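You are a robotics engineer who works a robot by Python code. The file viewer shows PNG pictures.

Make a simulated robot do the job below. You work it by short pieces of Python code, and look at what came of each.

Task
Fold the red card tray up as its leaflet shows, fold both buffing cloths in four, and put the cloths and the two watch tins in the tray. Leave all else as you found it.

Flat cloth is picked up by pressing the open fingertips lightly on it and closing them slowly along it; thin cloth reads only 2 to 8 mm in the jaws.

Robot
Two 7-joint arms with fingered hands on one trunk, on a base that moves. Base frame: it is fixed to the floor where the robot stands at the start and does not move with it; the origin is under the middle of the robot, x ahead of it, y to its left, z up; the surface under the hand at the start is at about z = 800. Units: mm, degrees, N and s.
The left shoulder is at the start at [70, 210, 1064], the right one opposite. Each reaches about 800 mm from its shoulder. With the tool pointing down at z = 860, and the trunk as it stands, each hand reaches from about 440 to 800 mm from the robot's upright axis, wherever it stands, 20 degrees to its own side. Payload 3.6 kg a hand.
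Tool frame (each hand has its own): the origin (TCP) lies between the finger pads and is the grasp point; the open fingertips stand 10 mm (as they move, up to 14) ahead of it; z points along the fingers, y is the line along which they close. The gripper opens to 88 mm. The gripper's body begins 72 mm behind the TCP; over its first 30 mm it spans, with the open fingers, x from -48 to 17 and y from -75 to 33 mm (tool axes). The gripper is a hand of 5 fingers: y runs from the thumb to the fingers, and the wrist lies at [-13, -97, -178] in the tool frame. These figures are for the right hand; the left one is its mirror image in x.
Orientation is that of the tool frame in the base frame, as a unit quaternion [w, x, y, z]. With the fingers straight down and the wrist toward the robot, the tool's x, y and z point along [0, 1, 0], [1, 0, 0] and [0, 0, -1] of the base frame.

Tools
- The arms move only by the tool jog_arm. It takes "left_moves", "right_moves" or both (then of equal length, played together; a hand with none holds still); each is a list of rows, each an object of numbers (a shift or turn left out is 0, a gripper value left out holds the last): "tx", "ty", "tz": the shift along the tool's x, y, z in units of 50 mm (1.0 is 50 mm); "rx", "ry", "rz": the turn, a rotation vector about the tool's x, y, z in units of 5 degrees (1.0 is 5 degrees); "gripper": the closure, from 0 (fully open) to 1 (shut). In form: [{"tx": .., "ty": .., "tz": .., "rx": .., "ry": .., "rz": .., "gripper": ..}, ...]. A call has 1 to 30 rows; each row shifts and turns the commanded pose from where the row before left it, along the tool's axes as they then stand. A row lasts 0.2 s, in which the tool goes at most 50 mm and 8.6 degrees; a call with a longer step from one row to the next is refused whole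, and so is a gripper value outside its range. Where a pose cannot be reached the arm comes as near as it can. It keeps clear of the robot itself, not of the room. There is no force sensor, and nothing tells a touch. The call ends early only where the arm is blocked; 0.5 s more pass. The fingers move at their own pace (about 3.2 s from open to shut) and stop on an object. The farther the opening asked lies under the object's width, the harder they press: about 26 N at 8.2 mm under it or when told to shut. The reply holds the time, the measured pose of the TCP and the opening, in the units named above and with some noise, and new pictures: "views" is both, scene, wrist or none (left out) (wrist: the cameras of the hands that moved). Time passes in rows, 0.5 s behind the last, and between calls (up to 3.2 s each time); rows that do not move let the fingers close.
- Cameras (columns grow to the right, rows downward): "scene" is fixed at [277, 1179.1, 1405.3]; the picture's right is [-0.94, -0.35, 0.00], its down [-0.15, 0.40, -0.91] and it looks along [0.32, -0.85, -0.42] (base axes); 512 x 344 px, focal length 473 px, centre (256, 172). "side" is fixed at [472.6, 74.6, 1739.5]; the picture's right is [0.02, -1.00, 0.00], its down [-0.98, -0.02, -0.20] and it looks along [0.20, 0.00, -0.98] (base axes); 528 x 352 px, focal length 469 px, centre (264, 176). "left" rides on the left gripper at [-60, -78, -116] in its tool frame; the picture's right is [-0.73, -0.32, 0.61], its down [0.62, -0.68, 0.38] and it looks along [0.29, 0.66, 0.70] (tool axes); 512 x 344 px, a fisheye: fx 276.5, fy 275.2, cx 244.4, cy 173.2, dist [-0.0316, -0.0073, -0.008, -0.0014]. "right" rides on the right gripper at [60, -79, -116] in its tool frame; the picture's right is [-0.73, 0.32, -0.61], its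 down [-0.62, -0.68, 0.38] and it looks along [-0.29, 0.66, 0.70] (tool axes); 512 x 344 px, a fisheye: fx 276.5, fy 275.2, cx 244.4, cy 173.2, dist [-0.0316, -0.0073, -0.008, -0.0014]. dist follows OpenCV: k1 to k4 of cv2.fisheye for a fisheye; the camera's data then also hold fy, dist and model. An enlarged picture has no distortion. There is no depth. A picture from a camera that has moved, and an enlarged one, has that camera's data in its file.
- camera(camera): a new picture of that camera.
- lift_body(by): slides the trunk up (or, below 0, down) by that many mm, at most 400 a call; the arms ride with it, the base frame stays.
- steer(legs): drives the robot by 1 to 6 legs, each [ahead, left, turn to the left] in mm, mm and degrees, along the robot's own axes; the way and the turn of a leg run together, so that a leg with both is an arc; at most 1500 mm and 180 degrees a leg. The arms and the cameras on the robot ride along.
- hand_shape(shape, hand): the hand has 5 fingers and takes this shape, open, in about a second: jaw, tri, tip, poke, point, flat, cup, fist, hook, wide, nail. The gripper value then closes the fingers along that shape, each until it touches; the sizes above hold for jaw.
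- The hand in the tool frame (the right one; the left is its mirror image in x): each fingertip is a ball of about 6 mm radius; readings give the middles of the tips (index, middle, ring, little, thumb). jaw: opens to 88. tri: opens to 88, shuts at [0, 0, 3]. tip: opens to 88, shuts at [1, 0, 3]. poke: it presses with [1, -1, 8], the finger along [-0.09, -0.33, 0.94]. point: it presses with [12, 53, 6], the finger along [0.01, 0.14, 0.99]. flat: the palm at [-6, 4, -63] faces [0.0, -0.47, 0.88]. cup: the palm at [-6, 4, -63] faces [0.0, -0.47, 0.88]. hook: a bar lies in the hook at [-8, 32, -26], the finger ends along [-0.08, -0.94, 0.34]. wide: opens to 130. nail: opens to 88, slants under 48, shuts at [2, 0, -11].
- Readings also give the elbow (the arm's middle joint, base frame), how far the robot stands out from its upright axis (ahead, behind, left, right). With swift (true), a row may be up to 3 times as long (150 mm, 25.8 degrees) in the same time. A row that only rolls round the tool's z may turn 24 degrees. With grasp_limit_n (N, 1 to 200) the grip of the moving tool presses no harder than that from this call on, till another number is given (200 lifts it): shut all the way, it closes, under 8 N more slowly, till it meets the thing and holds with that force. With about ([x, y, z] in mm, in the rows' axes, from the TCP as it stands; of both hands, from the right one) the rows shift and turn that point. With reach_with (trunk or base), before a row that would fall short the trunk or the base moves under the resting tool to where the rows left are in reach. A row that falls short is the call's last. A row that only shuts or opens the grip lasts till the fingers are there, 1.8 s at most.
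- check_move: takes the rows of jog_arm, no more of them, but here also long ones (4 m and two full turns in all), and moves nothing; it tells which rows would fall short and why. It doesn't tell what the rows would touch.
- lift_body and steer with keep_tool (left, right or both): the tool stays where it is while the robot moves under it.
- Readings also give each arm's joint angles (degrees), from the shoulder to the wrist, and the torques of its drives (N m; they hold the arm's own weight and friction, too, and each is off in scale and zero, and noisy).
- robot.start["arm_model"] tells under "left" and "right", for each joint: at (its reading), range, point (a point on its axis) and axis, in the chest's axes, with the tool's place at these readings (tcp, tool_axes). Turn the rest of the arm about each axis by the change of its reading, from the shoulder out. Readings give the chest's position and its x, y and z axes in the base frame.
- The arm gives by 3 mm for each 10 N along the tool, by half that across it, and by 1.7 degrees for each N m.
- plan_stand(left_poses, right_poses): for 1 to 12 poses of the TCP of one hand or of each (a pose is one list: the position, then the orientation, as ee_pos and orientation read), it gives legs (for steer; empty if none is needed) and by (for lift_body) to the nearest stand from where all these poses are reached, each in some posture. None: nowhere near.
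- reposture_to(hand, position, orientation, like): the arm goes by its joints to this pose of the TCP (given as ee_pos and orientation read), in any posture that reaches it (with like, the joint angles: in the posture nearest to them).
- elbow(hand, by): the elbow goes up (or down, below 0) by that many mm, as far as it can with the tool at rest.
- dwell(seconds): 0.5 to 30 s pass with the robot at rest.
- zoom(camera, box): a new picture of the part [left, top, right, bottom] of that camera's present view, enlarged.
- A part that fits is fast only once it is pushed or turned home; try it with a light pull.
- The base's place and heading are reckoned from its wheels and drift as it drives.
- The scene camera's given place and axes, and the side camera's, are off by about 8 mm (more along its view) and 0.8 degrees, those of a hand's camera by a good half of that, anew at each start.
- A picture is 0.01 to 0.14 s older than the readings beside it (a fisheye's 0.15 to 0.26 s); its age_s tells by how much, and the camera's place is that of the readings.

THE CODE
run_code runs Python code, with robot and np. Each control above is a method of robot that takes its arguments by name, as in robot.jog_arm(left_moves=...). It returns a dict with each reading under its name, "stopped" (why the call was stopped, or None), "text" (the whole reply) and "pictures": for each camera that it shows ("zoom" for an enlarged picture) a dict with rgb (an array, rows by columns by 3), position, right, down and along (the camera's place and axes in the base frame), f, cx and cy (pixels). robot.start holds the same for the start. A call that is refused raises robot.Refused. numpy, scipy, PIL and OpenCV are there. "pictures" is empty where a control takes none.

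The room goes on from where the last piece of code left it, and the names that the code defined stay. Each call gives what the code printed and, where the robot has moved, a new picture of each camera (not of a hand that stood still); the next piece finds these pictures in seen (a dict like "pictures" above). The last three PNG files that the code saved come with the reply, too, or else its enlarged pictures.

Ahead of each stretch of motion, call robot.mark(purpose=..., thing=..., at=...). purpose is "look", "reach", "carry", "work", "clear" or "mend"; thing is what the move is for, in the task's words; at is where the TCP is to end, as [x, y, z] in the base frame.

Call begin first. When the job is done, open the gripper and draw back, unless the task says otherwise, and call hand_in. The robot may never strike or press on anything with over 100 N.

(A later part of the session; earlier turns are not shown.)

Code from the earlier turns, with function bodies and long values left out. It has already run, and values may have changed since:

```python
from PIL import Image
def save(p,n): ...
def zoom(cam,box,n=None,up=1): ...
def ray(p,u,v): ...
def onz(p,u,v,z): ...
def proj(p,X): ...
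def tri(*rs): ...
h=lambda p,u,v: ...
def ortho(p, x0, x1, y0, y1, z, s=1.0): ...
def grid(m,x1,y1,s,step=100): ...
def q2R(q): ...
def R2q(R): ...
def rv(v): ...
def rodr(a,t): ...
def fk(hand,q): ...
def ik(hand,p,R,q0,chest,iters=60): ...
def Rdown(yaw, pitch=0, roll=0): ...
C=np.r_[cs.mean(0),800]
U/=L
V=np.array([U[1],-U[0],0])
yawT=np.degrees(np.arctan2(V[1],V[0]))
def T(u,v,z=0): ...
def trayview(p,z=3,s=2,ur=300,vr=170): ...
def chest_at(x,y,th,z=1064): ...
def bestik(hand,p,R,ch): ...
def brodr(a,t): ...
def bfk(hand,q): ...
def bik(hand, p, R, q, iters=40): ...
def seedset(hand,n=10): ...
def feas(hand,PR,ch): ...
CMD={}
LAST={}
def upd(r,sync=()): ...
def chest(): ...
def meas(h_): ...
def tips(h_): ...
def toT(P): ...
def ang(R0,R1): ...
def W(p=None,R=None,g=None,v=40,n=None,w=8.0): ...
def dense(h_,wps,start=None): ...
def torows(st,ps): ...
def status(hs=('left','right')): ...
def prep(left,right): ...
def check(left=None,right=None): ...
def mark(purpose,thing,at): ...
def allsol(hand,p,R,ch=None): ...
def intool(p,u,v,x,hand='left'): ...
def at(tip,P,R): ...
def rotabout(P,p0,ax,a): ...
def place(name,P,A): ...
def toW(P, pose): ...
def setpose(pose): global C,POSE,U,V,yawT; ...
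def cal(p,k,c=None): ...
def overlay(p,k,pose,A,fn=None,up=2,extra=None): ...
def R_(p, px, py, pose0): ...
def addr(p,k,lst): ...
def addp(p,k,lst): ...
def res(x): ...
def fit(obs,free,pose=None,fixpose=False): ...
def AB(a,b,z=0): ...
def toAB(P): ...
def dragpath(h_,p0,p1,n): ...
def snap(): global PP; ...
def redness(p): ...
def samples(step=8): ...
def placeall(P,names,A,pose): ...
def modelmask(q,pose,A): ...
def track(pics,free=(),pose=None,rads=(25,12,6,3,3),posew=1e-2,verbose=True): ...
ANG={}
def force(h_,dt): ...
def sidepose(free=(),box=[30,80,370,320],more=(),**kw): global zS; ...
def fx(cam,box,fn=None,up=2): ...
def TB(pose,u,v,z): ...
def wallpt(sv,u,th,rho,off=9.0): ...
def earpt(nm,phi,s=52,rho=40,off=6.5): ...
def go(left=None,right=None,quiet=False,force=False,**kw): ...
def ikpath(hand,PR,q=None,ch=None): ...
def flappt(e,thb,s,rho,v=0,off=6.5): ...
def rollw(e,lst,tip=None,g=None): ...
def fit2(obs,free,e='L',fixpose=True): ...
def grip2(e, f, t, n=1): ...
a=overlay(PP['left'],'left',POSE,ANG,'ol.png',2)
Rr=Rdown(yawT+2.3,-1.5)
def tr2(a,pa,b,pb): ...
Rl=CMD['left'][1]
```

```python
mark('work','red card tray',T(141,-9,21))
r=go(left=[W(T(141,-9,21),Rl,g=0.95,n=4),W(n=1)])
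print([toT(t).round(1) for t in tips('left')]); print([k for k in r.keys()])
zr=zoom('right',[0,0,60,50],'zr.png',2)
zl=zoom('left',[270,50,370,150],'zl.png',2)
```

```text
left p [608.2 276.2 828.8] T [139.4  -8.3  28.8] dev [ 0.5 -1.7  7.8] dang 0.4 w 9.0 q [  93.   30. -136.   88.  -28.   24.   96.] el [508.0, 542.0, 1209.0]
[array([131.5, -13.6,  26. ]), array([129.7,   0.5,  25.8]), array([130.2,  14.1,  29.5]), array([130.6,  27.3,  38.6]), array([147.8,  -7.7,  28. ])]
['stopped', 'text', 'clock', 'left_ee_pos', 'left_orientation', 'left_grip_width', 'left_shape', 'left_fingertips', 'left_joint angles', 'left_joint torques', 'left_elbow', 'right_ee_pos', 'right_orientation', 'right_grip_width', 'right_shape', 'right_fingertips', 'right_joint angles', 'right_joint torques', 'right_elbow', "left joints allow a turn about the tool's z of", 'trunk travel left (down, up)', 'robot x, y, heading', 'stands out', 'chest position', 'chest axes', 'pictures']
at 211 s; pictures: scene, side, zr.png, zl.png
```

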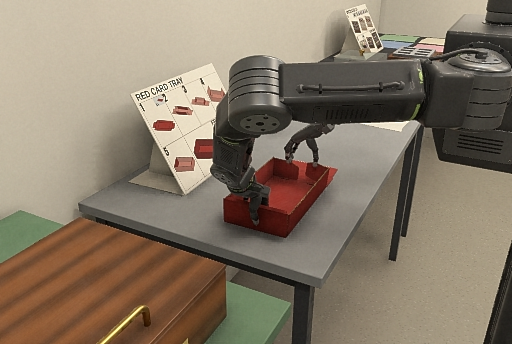

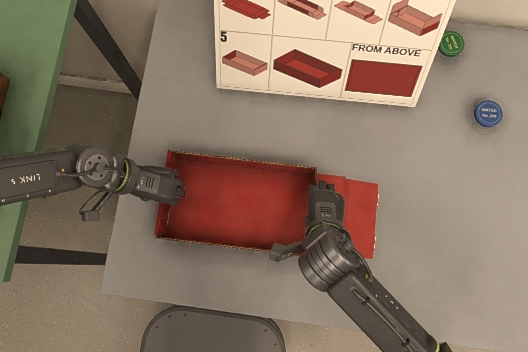

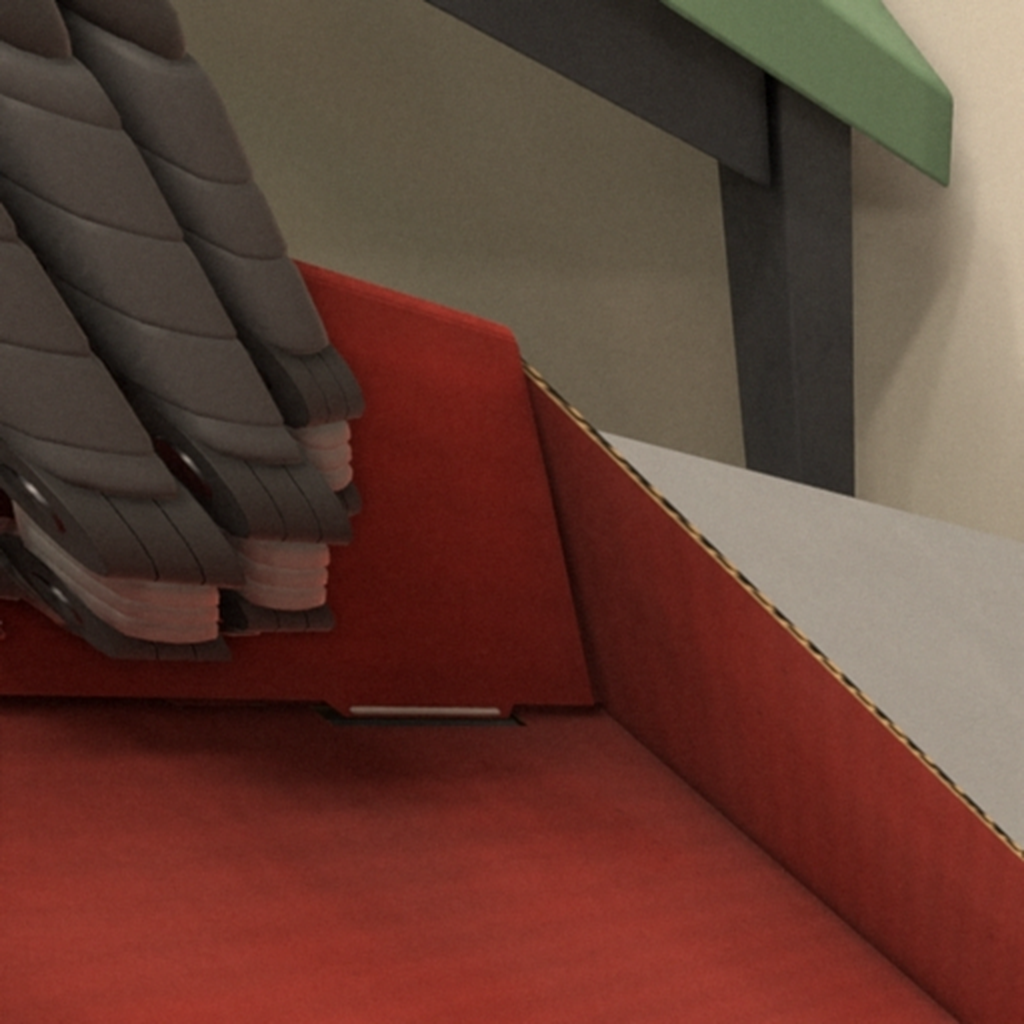

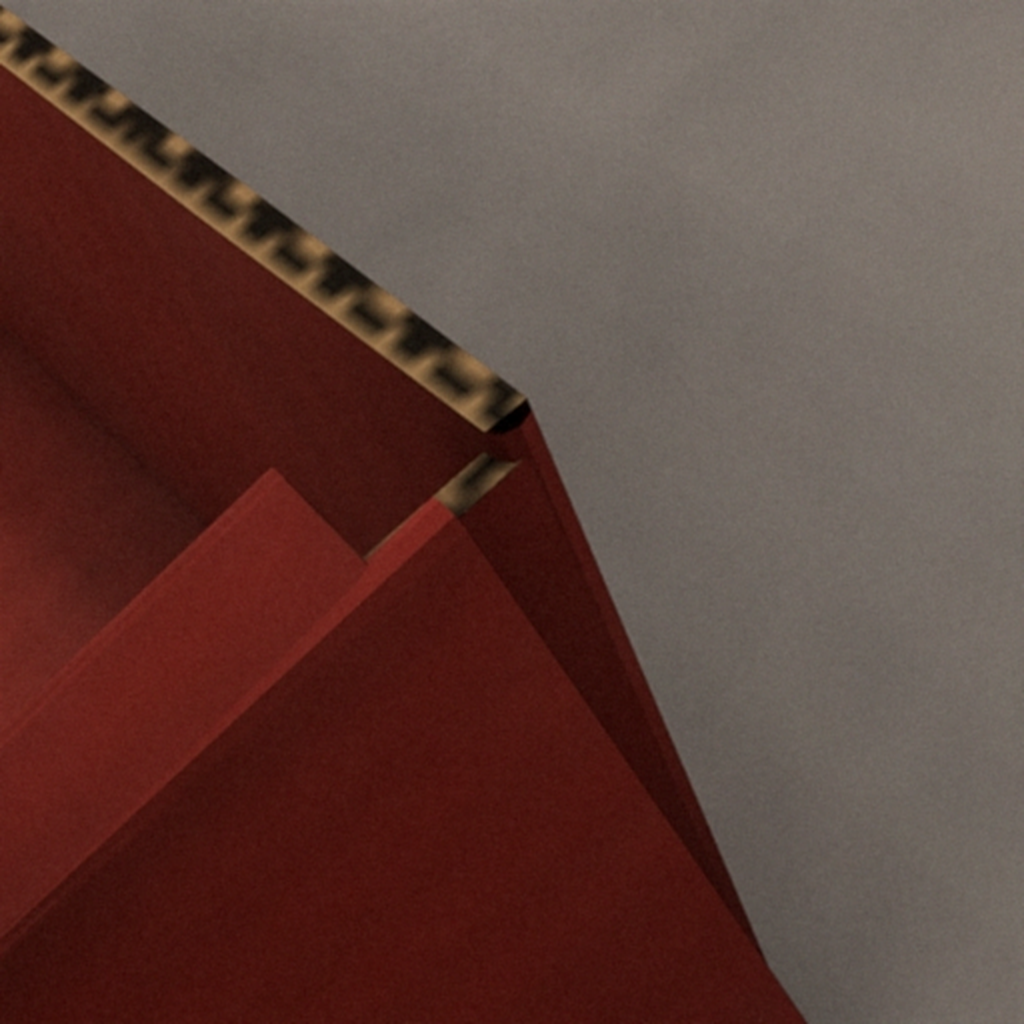

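```python
zr2=zoom('right',[8,18,42,46],'zr.png',2)
q=cal(zr,'right'); print('cam',toT(q['position']))
for nm,px in [('slot inner a',(335,726)),('slot inner b',(526,726)),('slot outer a',(318,708)),('wall corner',(606,707))]:
    o,d=ray(q,px[0]/2,px[1]/2); print(nm,toT(o+d*(803-o[2])/d[2]).round(1))
for nm,px in [('tab bottom a',(345,716)),('tab bottom b',(505,717)),('edge a',(322,701)),('edge b',(594,705)),('top',(511,329)),('walltop',(522,361))]:
    o,d=ray(q,px[0]/2,px[1]/2)
    print(nm,[toT(o+d*((T(u,0,0)-o)@U)/(d@U)).round(1) for u in(131,133,135)])
```

```text
cam [-91.2 -78.5 186.8]
slot inner a [132.2  25.9   3. ]
slot inner b [133.   58.9   3. ]
slot outer a [136.3  26.7   3. ]
wall corner [138.8  80.6   3. ]
tab bottom a [array([131. ,  27.6,   5.9]), array([133. ,  28.6,   4.3]), array([135. ,  29.5,   2.7])]
tab bottom b [array([131. ,  54.2,   6.4]), array([133. ,  55.4,   4.8]), array([135. ,  56.6,   3.2])]
edge a [array([131. ,  25.3,   8.6]), array([133. ,  26.3,   7. ]), array([135. ,  27.2,   5.4])]
edge b [array([131. ,  72.7,   9.6]), array([133. ,  74.1,   8. ]), array([135. ,  75.5,   6.4])]
top [array([131. ,  75. ,  71.2]), array([133. ,  76.3,  70.2]), array([135. ,  77.7,  69.1])]
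walltop [array([131. ,  75.5,  67.4]), array([133. ,  76.8,  66.3]), array([135. ,  78.2,  65.2])]
at 211 s; pictures: zr.png
```

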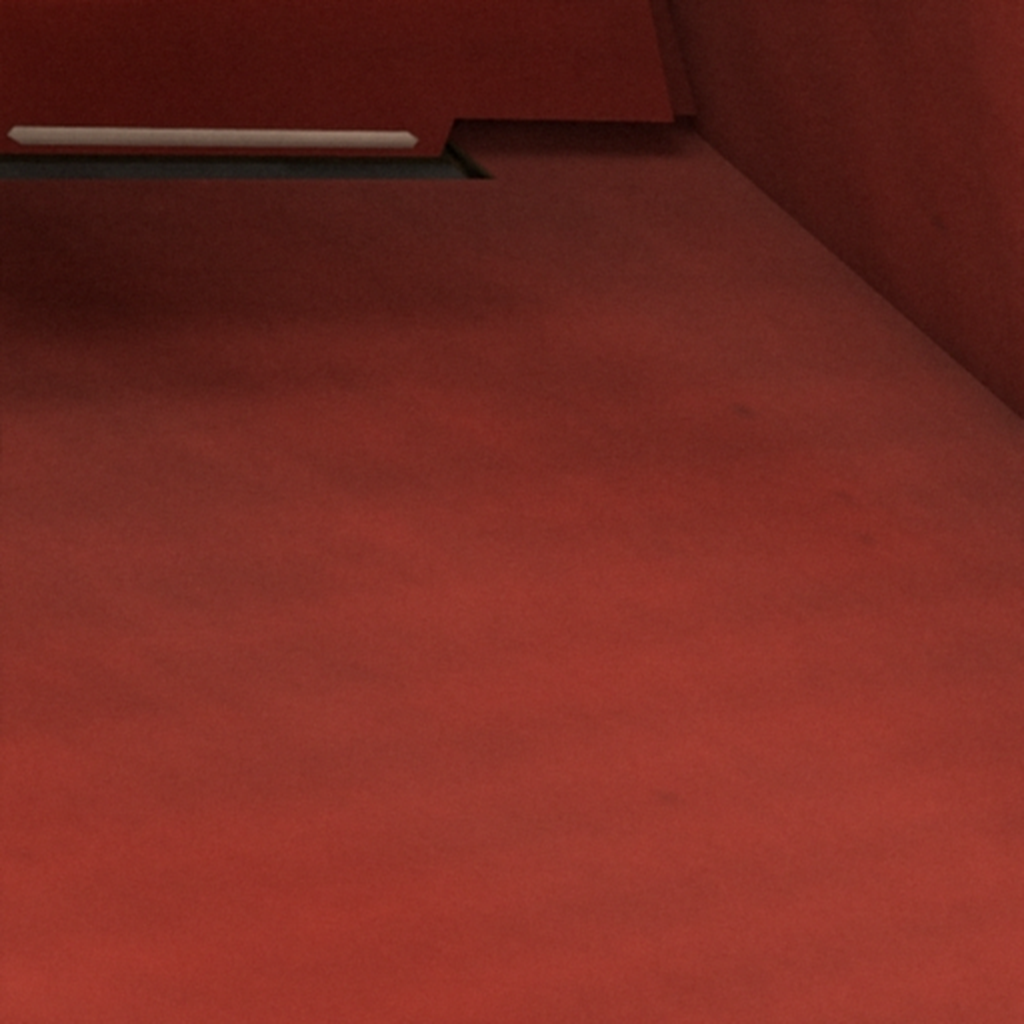

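```python
mark('work','red card tray',T(140,-9,18))
r=go(left=[W(T(140,-9,21),Rl,g=0.95,n=2),W(T(139.5,-9,18),Rl,g=0.95,n=4)],grasp_limit_n=10)
print([toT(t).round(1) for t in tips('left')]); print(r['text'][:200])
zr=zoom('right',[0,0,60,50],'zr.png',2)
zl=zoom('left',[270,30,370,130],'zl.png',2)
```

```text
left p [608.5 275.6 824.4] T [138.9  -7.9  24.4] dev [ 1.  -0.8  6.4] dang 0.3 w 10.8 q [  92.   30. -136.   88.  -28.   24.   95.] el [508.0, 541.0, 1206.0]
[array([131.3, -13.1,  22.9]), array([129.2,   0.9,  21.3]), array([130.2,  15.8,  24.8]), array([130.1,  27.7,  34.1]), array([147.9,  -8.6,  23. ])]
clock: 212.8
left_ee_pos: [608.5, 275.6, 824.4]
left_orientation: [0.001, 0.998, -0.063, 0.001]
left_grip_width: 10.8
left_shape: jaw
left_fingertips: [[-5.1, 7.6, 1.5], [8.9, 9.6, 3.1], [23.8, 8.5, -
at 213 s; pictures: scene, left, side, zr.png, zl.png
```

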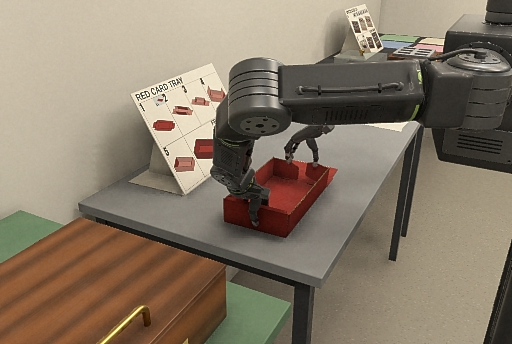

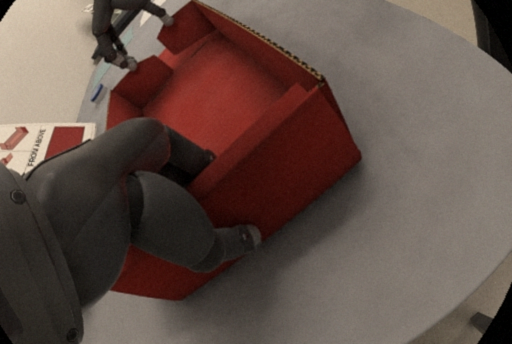

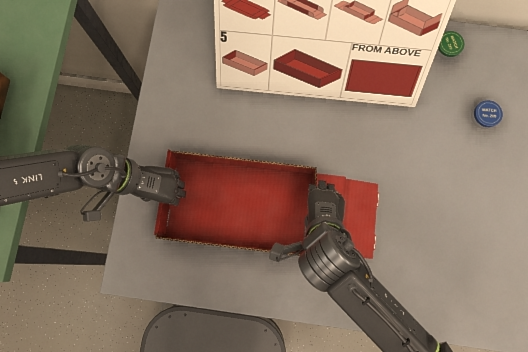

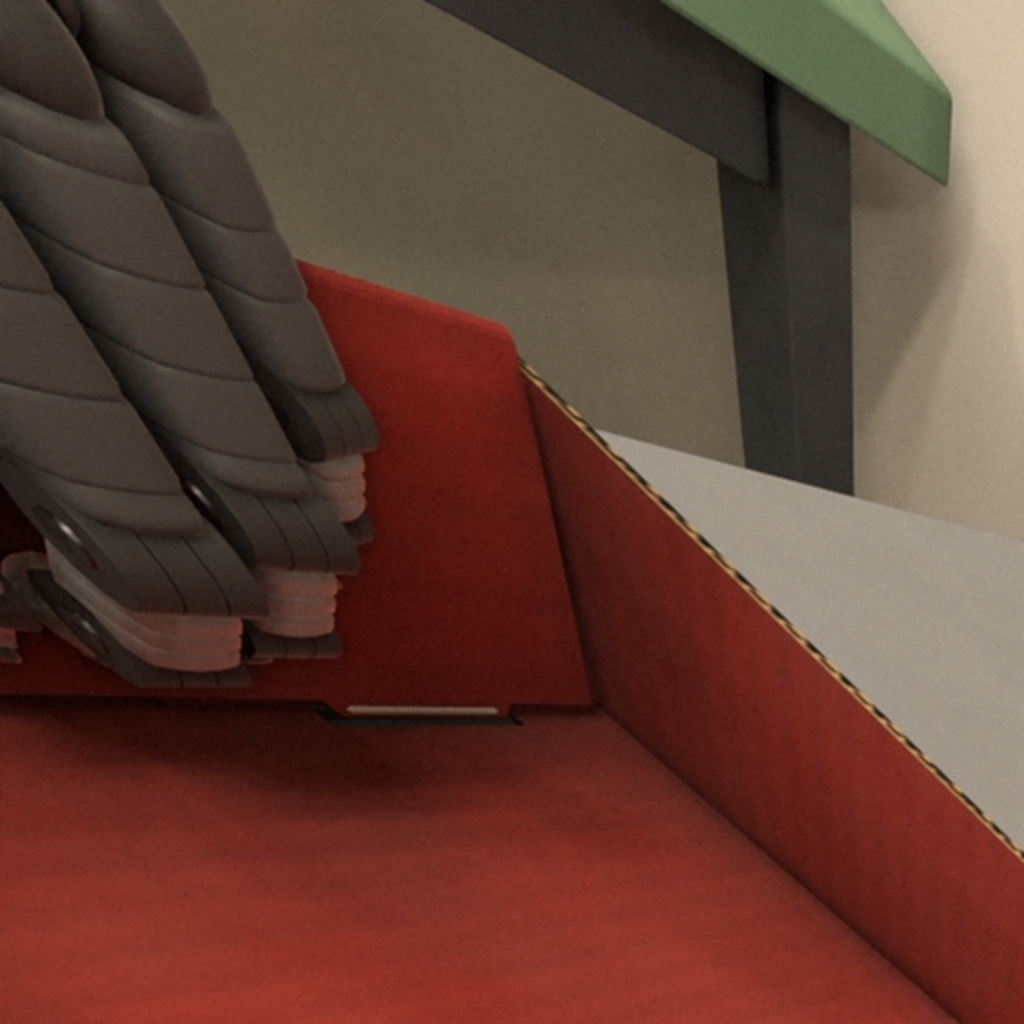

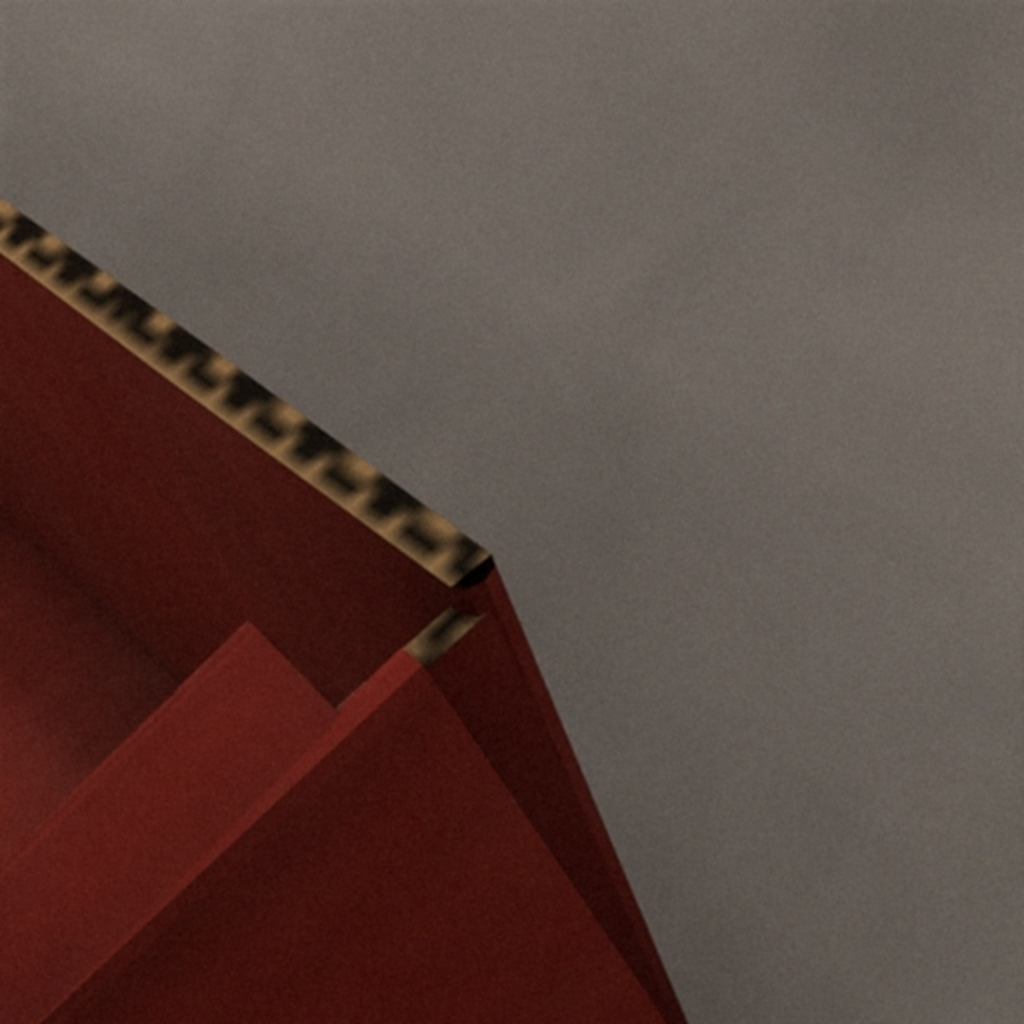

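```python
snap()
setpose(np.r_[(C-4.4*U)[:2],yawT])
ANG.update(dict(oL=90,sL=55,iL=125,wF=90,wN=86,eRF=87,eRN=74))
sidepose(['wF','wN','eRF','eRN'],[100,110,400,310],more=[(PP['left'],'left'),(PP['right'],'right')],rads=(6,3,3))
q=cal(zl,'left'); print('cam',toT(q['position']))
for nm,px,v in [('apex',(247,622),-78.3),('spine low',(337,712),-78.3),('outer top in',(405,655),-82.5),('outer top out',(425,668),-82.5)]:
    o,d=ray(q,px[0]/2,px[1]/2); print(nm,[toT(o+d*((T(0,v_,0)-o)@V)/(d@V)).round(1) for v_ in (v,)],[toT(o+d*(800+z_-o[2])/d[2]).round(1) for z_ in(64,69)])
overlay(PP['left'],'left',POSE,ANG,'ol.png',2); overlay(PP['right'],'right',POSE,ANG,'or.png',2,tips('right'))
print([toT(t).round(1) for t in tips('left')]);print([toT(t).round(1) for t in tips('right')])
```

```text
pose [603.1 131.6  -5.4] AB [241.4 210.3] {'wF': 96.8, 'wN': 88.9, 'eRF': 91.6, 'eRN': 66.5} n [186, 120, 52] med res 0.56
cam [226.  -67.1 140.1]
apex [array([139.8, -78.3,  67.8])] [array([135.3, -78.9,  64. ]), array([141.3, -78.1,  69. ])]
spine low [array([146.4, -78.3,  65.4])] [array([144.9, -78.5,  64. ]), array([150.2, -77.8,  69. ])]
outer top in [array([145.2, -82.5,  64. ])] [array([145.3, -82.5,  64. ]), array([150.6, -81.5,  69. ])]
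outer top out [array([147.4, -82.5,  64.5])] [array([146.9, -82.6,  64. ]), array([152.1, -81.6,  69. ])]
[array([136.4, -13.4,  22.9]), array([134. ,   0.5,  21.3]), array([134.6,  15.4,  24.8]), array([134.2,  27.3,  34.1]), array([152.9,  -8.6,  23. ])]
[array([-137.8,   29.6,   60.9]), array([-152.2,   29.8,   59.3]), array([-165.6,   31.8,   63.6]), array([-178.2,   32.7,   75.4]), array([-144.2,  -46.2,   63.6])]
at 213 s; pictures: ol.png, or.png
```

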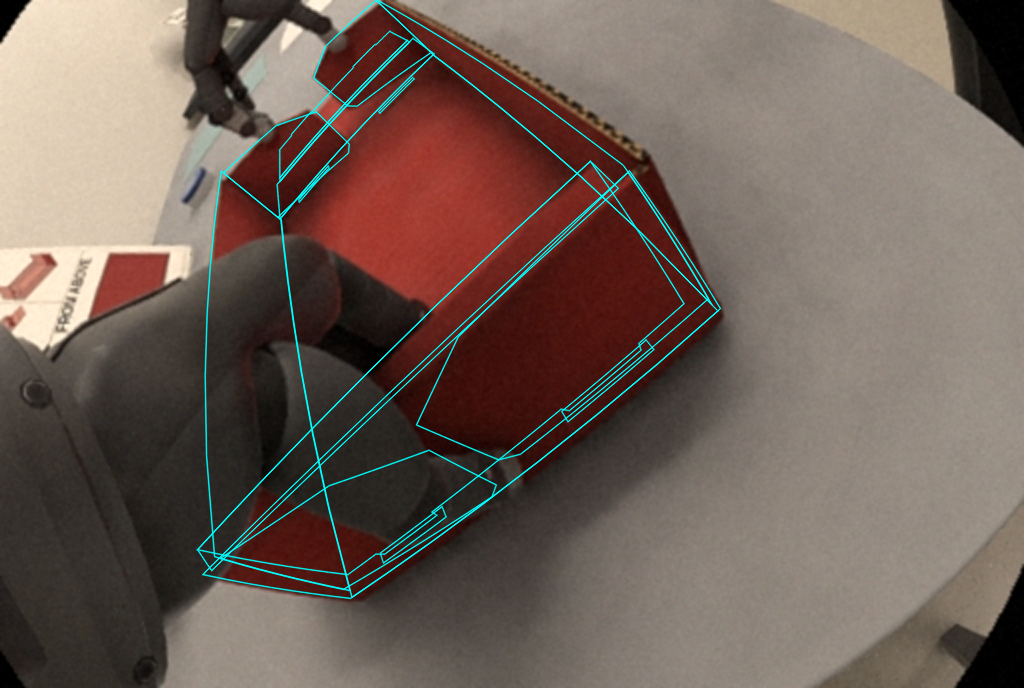

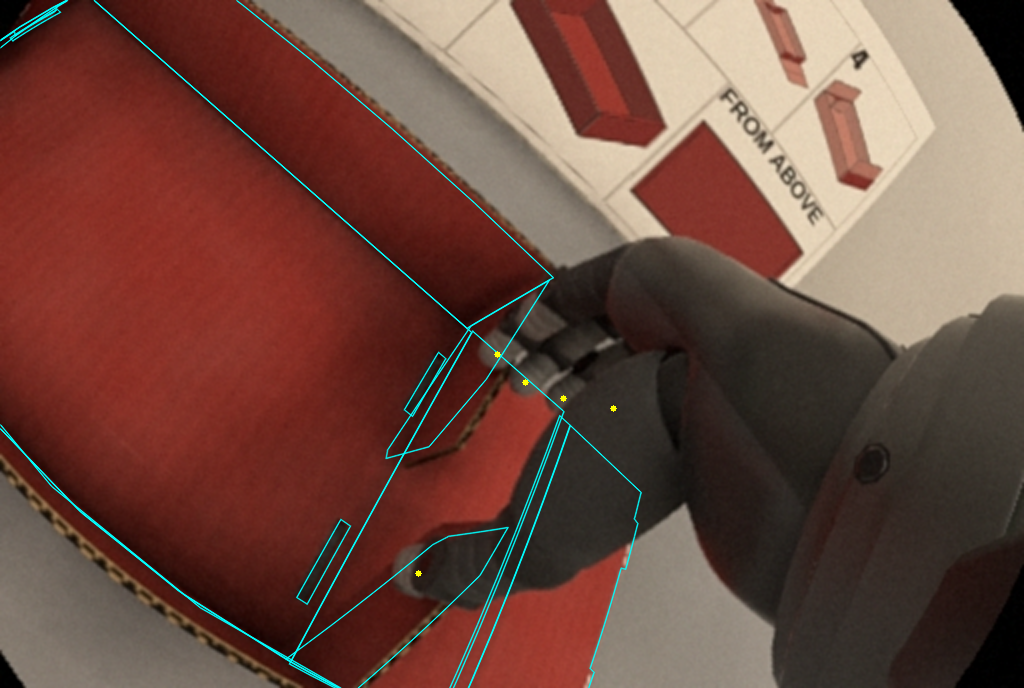

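```python
zA=zoom('right',[120,150,280,320],'za.png',2)
zB=zoom('right',[0,0,60,50],'zb.png',2)
zC=zoom('left',[270,60,390,180],'zc.png',2)
```

```text
at 213 s; pictures: za.png, zb.png, zc.png
```

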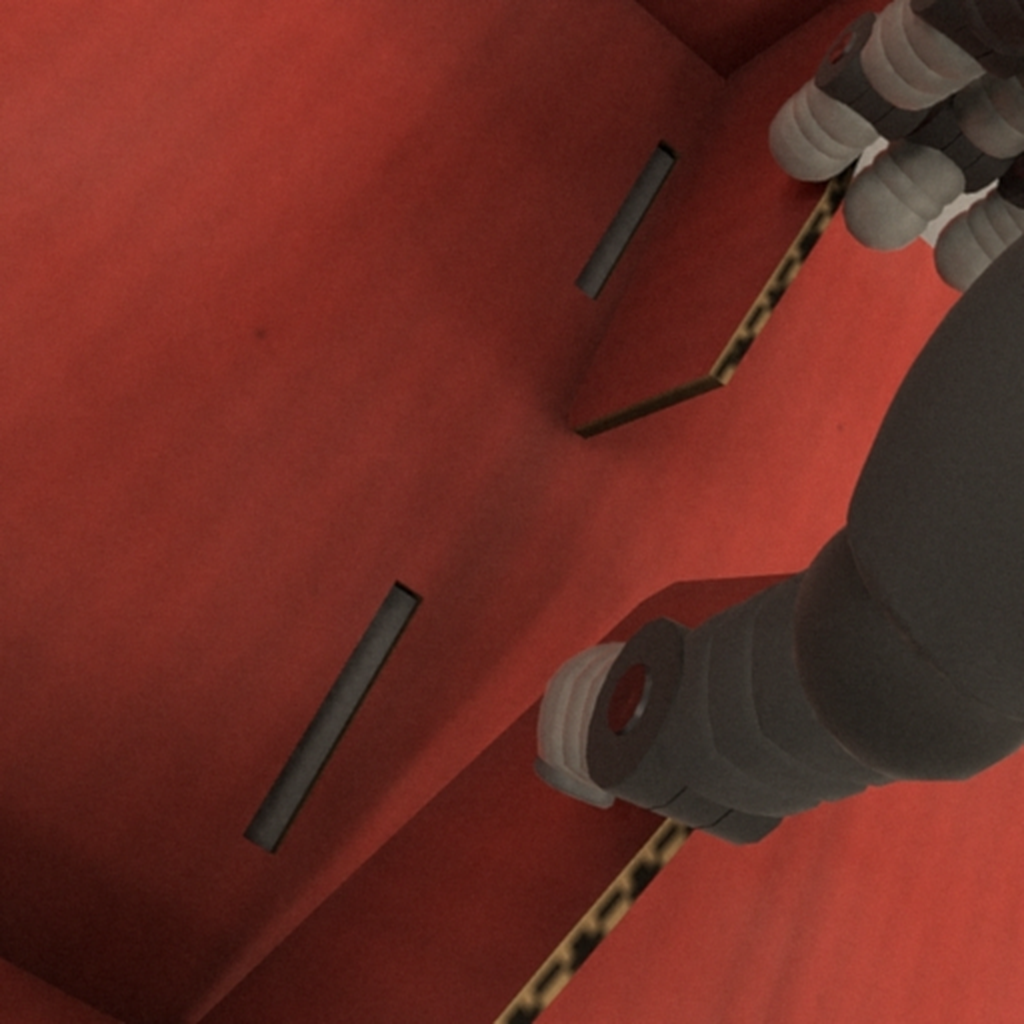

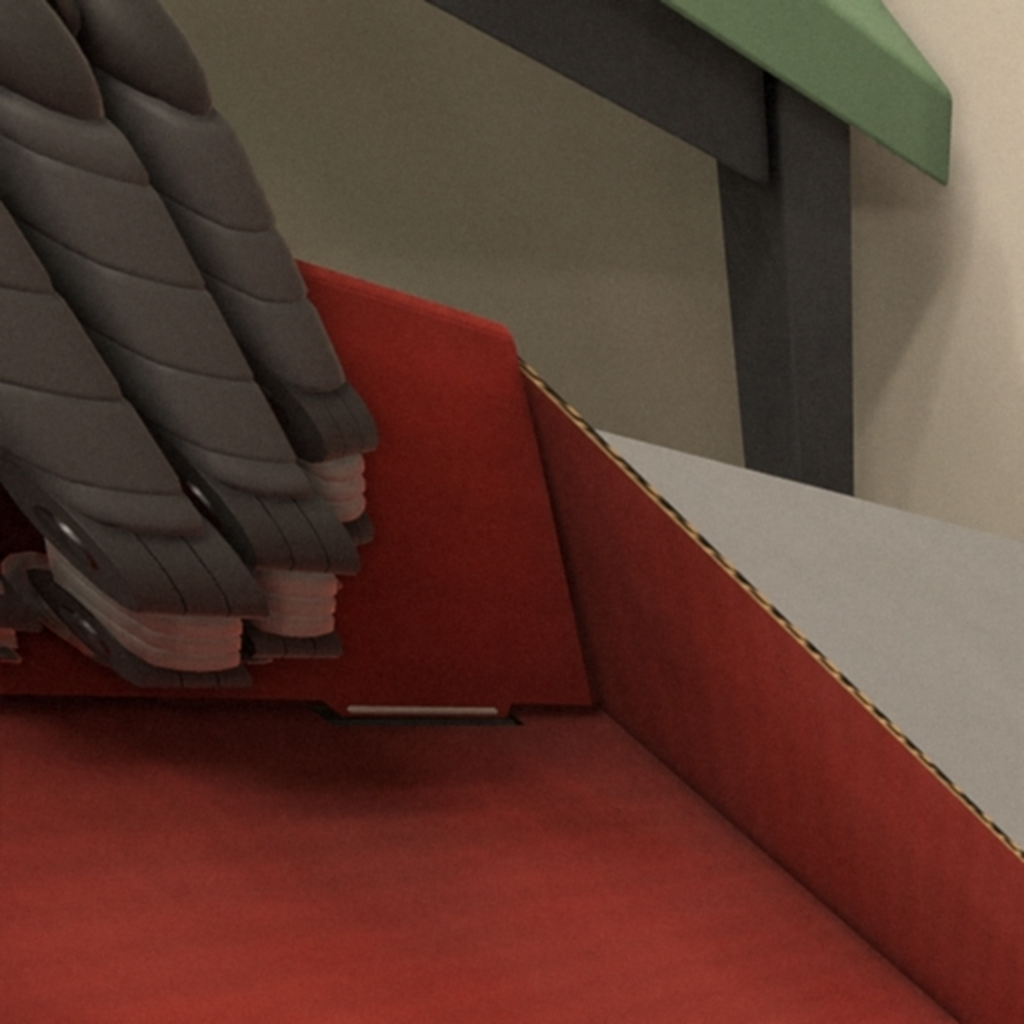

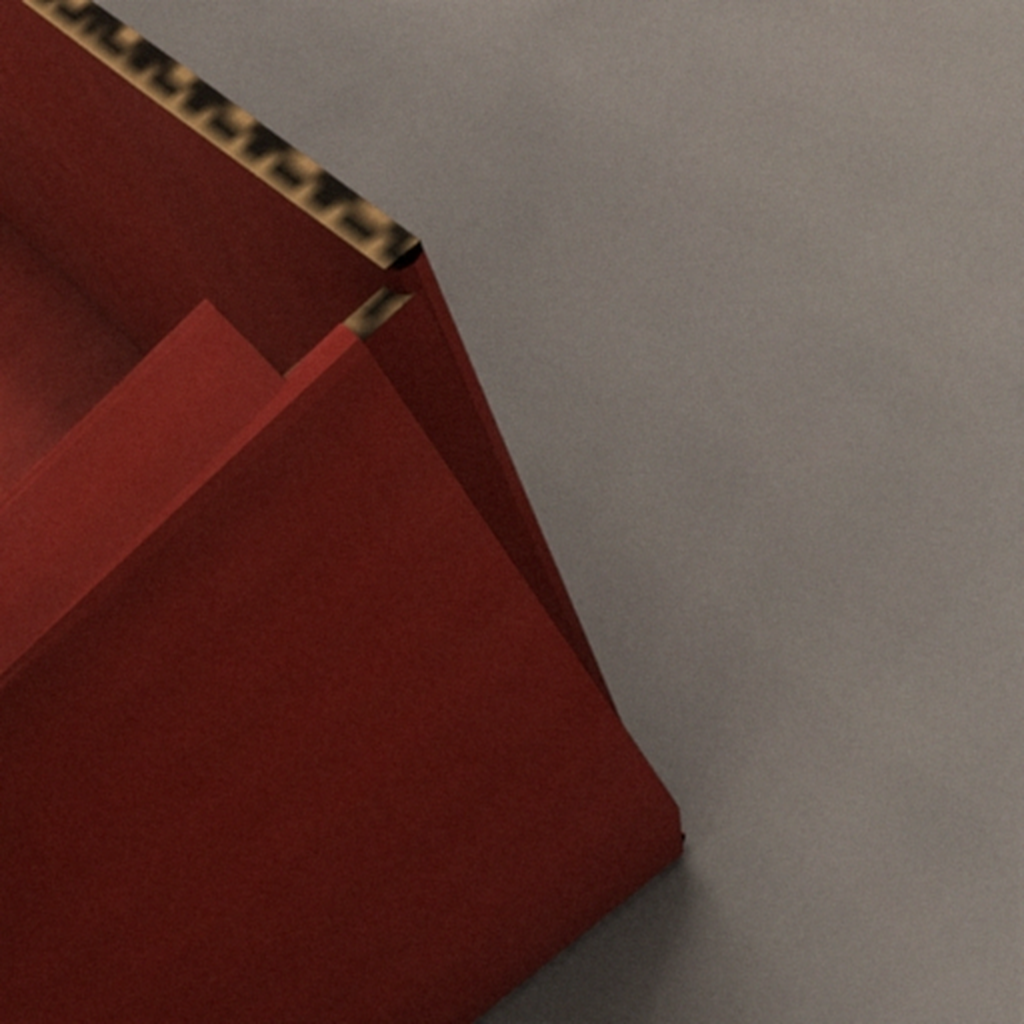

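```python
ANG.update(dict(wF=92,wN=85,eRF=87,eRN=68))
obs=[(zA,'right','floor',(-136.7,60,3),(661,141)),(zA,'right','floor',(-141,60,3),(679,155)),(zA,'right','floor',(-136.7,26.5,3),(575,284)),(zA,'right','floor',(-141,26.5,3),(594,299)),
(zA,'right','floor',(-136.7,-26.5,3),(398,580)),(zA,'right','floor',(-141,-26.5,3),(423,597)),(zA,'right','floor',(-136.7,-60,3),(244,836)),(zA,'right','floor',(-141,-60,3),(272,855)),
(zB,'right','floor',(136.7,26.5,3),(333,725)),(zB,'right','floor',(136.7,60,3),(524,725))]
fit(obs,[])
q=cal(zC,'left'); print('cam',toT(q['position']))
for nm,px in [('apex',(205,299)),('spine low',(285,377)),('outer top in',(342,325)),('outer top out',(360,337)),('wall top in',(385,268)),('wall top out',(421,242)),('outer bot',(683,835))]:
    o,d=ray(q,px[0]/2,px[1]/2); print(nm,[toT(o+d*(800+z_-o[2])/d[2]).round(1) for z_ in((62,64,68,70) if 'bot' not in nm else (0,1.5,3))])
print([toT(t).round(1) for t in tips('left')]);print([toT(t).round(1) for t in tips('right')])
```

```text
pose [602.5 132.4  -5.3] {} res [0.6 0.4 0.1 0.4 0.4 0.4 0.2 0.2 0.5 0.6]
cam [225.4 -66.1 140.1]
apex [array([132.2, -78.5,  62. ]), array([134.6, -78.1,  64. ]), array([139.4, -77.5,  68. ]), array([141.8, -77.2,  70. ])]
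spine low [array([142. , -78.1,  62. ]), array([144.2, -77.8,  64. ]), array([148.4, -77.2,  68. ]), array([150.6, -76.9,  70. ])]
outer top in [array([142.1, -82.2,  62. ]), array([144.3, -81.8,  64. ]), array([148.5, -80.9,  68. ]), array([150.7, -80.5,  70. ])]
outer top out [array([143.8, -82.3,  62. ]), array([145.9, -81.9,  64. ]), array([150.1, -81. ,  68. ]), array([152.2, -80.6,  70. ])]
wall top in [array([141.1, -85.9,  62. ]), array([143.3, -85.4,  64. ]), array([147.6, -84.4,  68. ]), array([149.8, -83.9,  70. ])]
wall top out [array([141.6, -88.1,  62. ]), array([143.7, -87.6,  64. ]), array([148. , -86.4,  68. ]), array([150.2, -85.9,  70. ])]
outer bot [array([145.2, -81.6,   0. ]), array([146. , -81.5,   1.5]), array([146.9, -81.3,   3. ])]
[array([135.7, -12.6,  22.9]), array([133.2,   1.3,  21.3]), array([133.8,  16.2,  24.8]), array([133.5,  28.1,  34.1]), array([152.2,  -7.8,  23. ])]
[array([-138.6,   30.1,   60.9]), array([-153. ,   30.2,   59.3]), array([-166.3,   32.2,   63.6]), array([-179. ,   33. ,   75.4]), array([-144.9,  -45.8,   63.6])]
at 213 s; pictures: none, as the robot has not moved
```

```python
best=None
q0=cal(PP['right'],'right'); uv=proj(q0,np.array([T(138,20,3),T(138,82,3)])); print(uv)
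c=uv.mean(0); zT=zoom('right',[max(0,c[0]-22),c[1]-18,c[0]+22,c[1]+18])
q=cal(zT,'right'); uv=proj(q,np.array([T(138,20,3),T(138,82,3)])); print(uv)
x0,x1=int(max(0,uv[:,0].min()-15)),int(uv[:,0].max()+15); y0=int(uv[:,1].mean()-45); y1=y0+90
im=Image.fromarray(zT['rgb']).crop((x0,y0,x1,y1)); a=np.asarray(im).astype(float); a=np.clip(255*(a/160)**0.7,0,255).astype(np.uint8)
Image.fromarray(a).resize((im.width*4,im.height*4),Image.BICUBIC).save('zt.png'); print(x0,y0,im.size)
```

```text
[[ 0.6 23.3]
 [44.2 -2.1]]
Traceback (most recent call last):
  File "code84", line 4, in <module>
    c=uv.mean(0); zT=zoom('right',[max(0,c[0]-22),c[1]-18,c[0]+22,c[1]+18])
                     ~~~~^^^^^^^^^^^^^^^^^^^^^^^^^^^^^^^^^^^^^^^^^^^^^^^^^^
  File "code2", line 3, in zoom
    p=robot.zoom(camera=cam,box=box)['pictures']['zoom']
      ~~~~~~~~~~^^^^^^^^^^^^^^^^^^^^
Refused: -7.401374719450402 is not a number from 0 to 344
at 213 s; pictures: none, as the robot has not moved
```

```python
zT=zoom('right',[0,4,40,36])
q=cal(zT,'right'); uv=proj(q,np.array([T(138,20,3),T(138,82,3)])); print(uv)
x0,x1=int(max(0,uv[:,0].min()-15)),int(min(512,uv[:,0].max()+15)); y0=int(uv[:,1].mean()-45); y1=y0+90
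im=Image.fromarray(zT['rgb']).crop((x0,y0,x1,y1)); a=np.asarray(im).astype(float); a=np.clip(255*(a/160)**0.7,0,255).astype(np.uint8)
Image.fromarray(a).resize((im.width*3,im.height*3),Image.BICUBIC).save('zt.png'); print(x0,y0,im.size)
```

```text
[[152.3 393.9]
 [341.3 394.8]]
137 349 (219, 90)
at 213 s; pictures: zt.png
```

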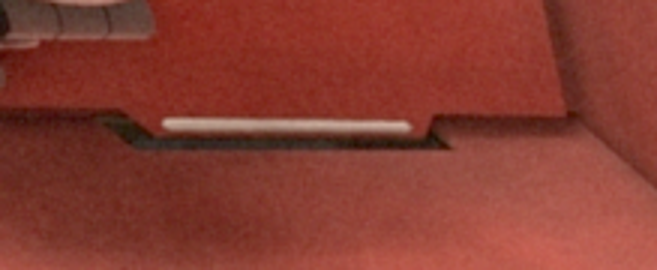

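```python
MR=np.array([-9,50,3.])
for yw in(0,15,30):
    Rp=Rdown(yawT+yw,4)
    wp=[W(T(-145,0,95),Rr,g=0.2,n=2),W(at(MR,T(60,-45,110),Rp),Rp,g=0,v=45),W(at(MR,T(140.5,-55,88),Rp),Rp,v=35),W(at(MR,T(140.5,-55,66),Rp),Rp,n=4)]
    r=check(right=wp)
```

```text
15 rows; every row is in reach
right fingertips at the last pose, as now bent (base frame): [[549.0, 292.0, 865.0], [548.0, 278.0, 865.0], [548.0, 264.0, 869.0], [547.0, 251.0, 881.0], [473.0, 294.0, 861.0]]
14 rows; every row is in reach
right fingertips at the last pose, as now bent (base frame): [[546.0, 289.0, 865.0], [548.0, 275.0, 864.0], [551.0, 262.0, 868.0], [554.0, 249.0, 880.0], [472.0, 271.0, 861.0]]
14 rows; every row is in reach
right fingertips at the last pose, as now bent (base frame): [[543.0, 285.0, 866.0], [549.0, 272.0, 865.0], [556.0, 260.0, 869.0], [561.0, 248.0, 881.0], [476.0, 249.0, 862.0]]
at 213 s; pictures: scene, side
```

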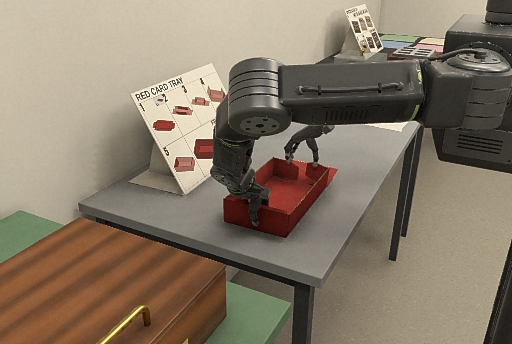

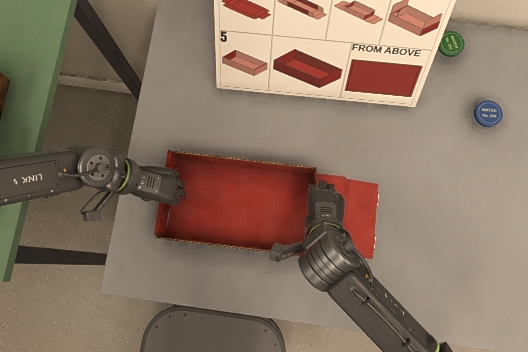

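```python
Rp=Rdown(yawT+8,4)
mark('reach','red card tray',at(MR,T(140.3,-55,79),Rp))
p0=CMD['right'][0]
go(right=[W(p0+[0,0,14],Rr,g=0.24,n=1),W(T(-135,-5,98),Rr,g=0.15,n=1),W(at(MR,T(80,-55,108),Rp),Rp,g=0,v=45),W(at(MR,T(125,-56,96),Rp),Rp,n=2),W(at(MR,T(140.3,-55,86),Rp),Rp,n=2),W(at(MR,T(140.3,-55,79),Rp),Rp,n=1)])
print([toT(t).round(1) for t in tips('right')])
zl=zoom('left',[190,50,370,200],'zl.png',2)
zr=zoom('right',[180,90,340,250],'zr.png',2)
```

```text
right p [509.5 284.  879. ] T [ 142.4 -106.6   79. ] dev [-0.8  0.2  0.5] dang 0.3 w 84.9 q [  89.   -2. -122.  114.   37.  -81.  124.] el [477.0, 24.0, 1197.0]
[array([154.4, -61.9,  79.4]), array([140.8, -55.2,  79.7]), array([126.1, -53.3,  82.4]), array([113.2, -55.8,  99.2]), array([ 135.9, -156. ,   74.5])]
at 217 s; pictures: scene, right, side, zl.png, zr.png
```

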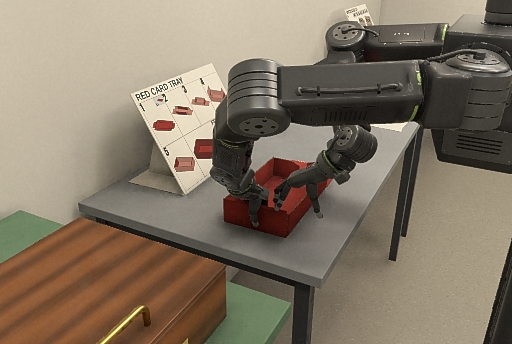

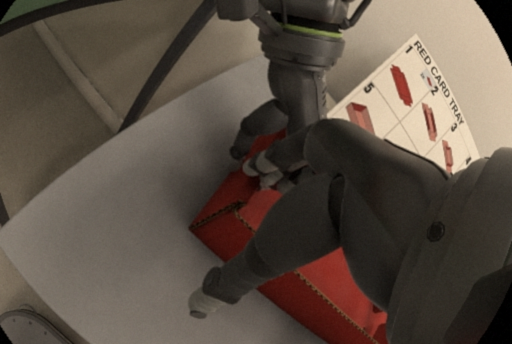

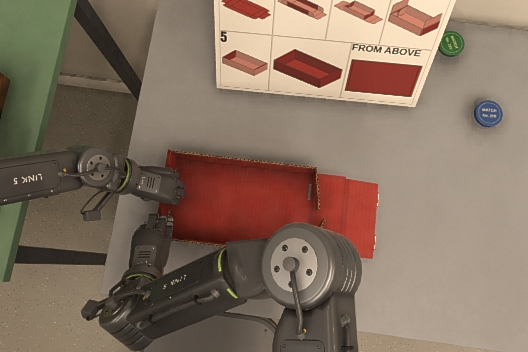

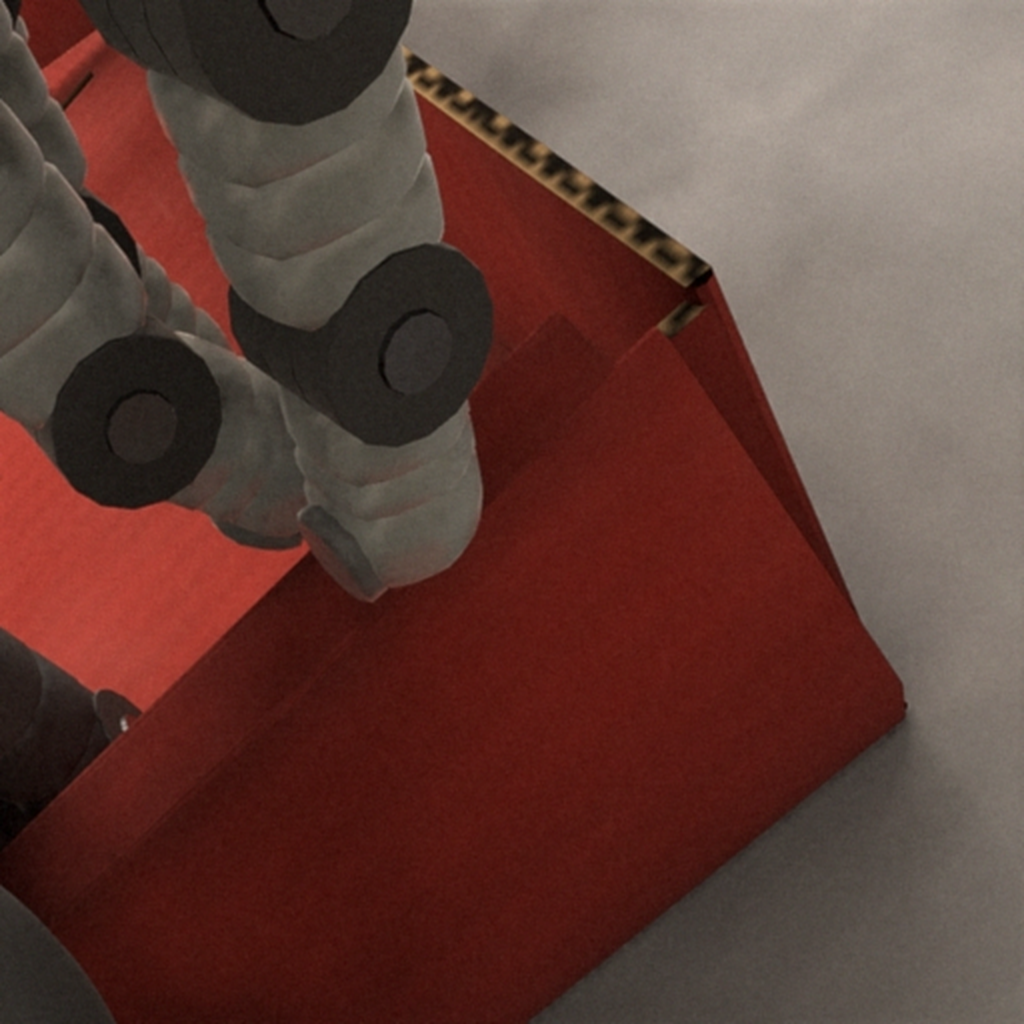

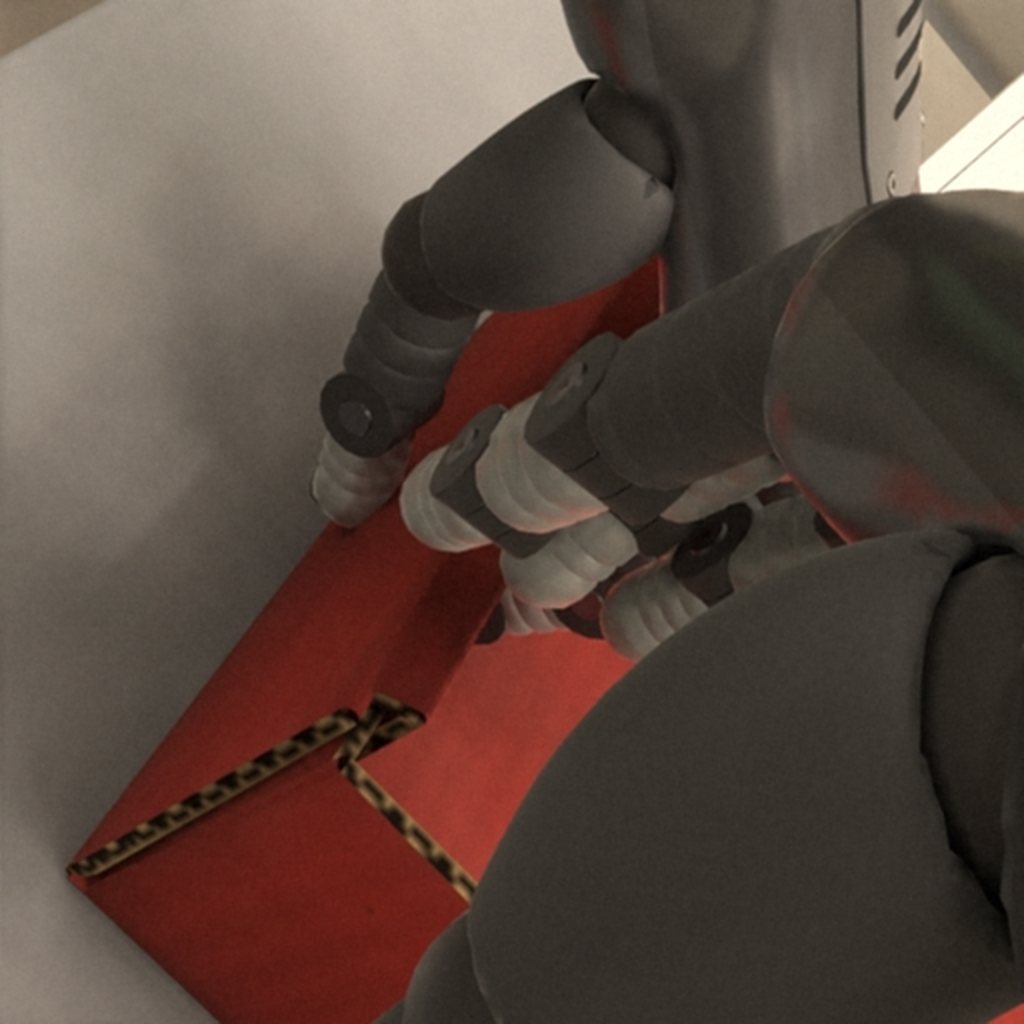

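```python
mark('work','red card tray',at(MR,T(140.0,-55,65),Rp))
r=go(right=[W(at(MR,T(140.0,-55,74),Rp),Rp,n=1),W(at(MR,T(140.0,-55,64),Rp),Rp,n=4),W(n=1)])
print([toT(t).round(1) for t in tips('right')]); status(['left']); print([k for k in r.keys() if 'left' not in k and 'right' not in k]); print(r['text'][:120])
zl=zoom('left',[190,50,370,200],'zl.png',2)
zr=zoom('right',[180,90,340,250],'zr.png',2)
zS=zoom('side',[140,135,230,225],'zs.png',2)
```

```text
right p [509.1 283.6 871.1] T [ 141.9 -107.    71.1] dev [-1.1  0.1  7.6] dang 1.7 w 84.0 q [  87.   -3. -123.  113.   33.  -83.  124.] el [475.0, 25.0, 1185.0]
[array([154.4, -61.1,  72.9]), array([139.5, -55.3,  74.1]), array([125.6, -53.8,  76. ]), array([112.6, -56.8,  92.7]), array([ 135.5, -156.2,   65.2])]
left p [608.3 276.2 822.6] T [143.7  -7.5  22.6] dev [ 0.8 -0.2  4.6] dang 0.4 w 9.9 q [  92.   30. -136.   87.  -28.   24.   95.] el [508.0, 540.0, 1204.0]
['stopped', 'text', 'clock', 'robot x, y, heading', 'stands out', 'chest position', 'chest axes', 'pictures']
clock: 218.0
left_ee_pos: [608.3, 276.2, 822.6]
left_orientation: [0.0, 0.998, -0.063, 0.002]
left_grip_width: 9.9
left_
at 218 s; pictures: scene, right, side, zl.png, zr.png, zs.png
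```

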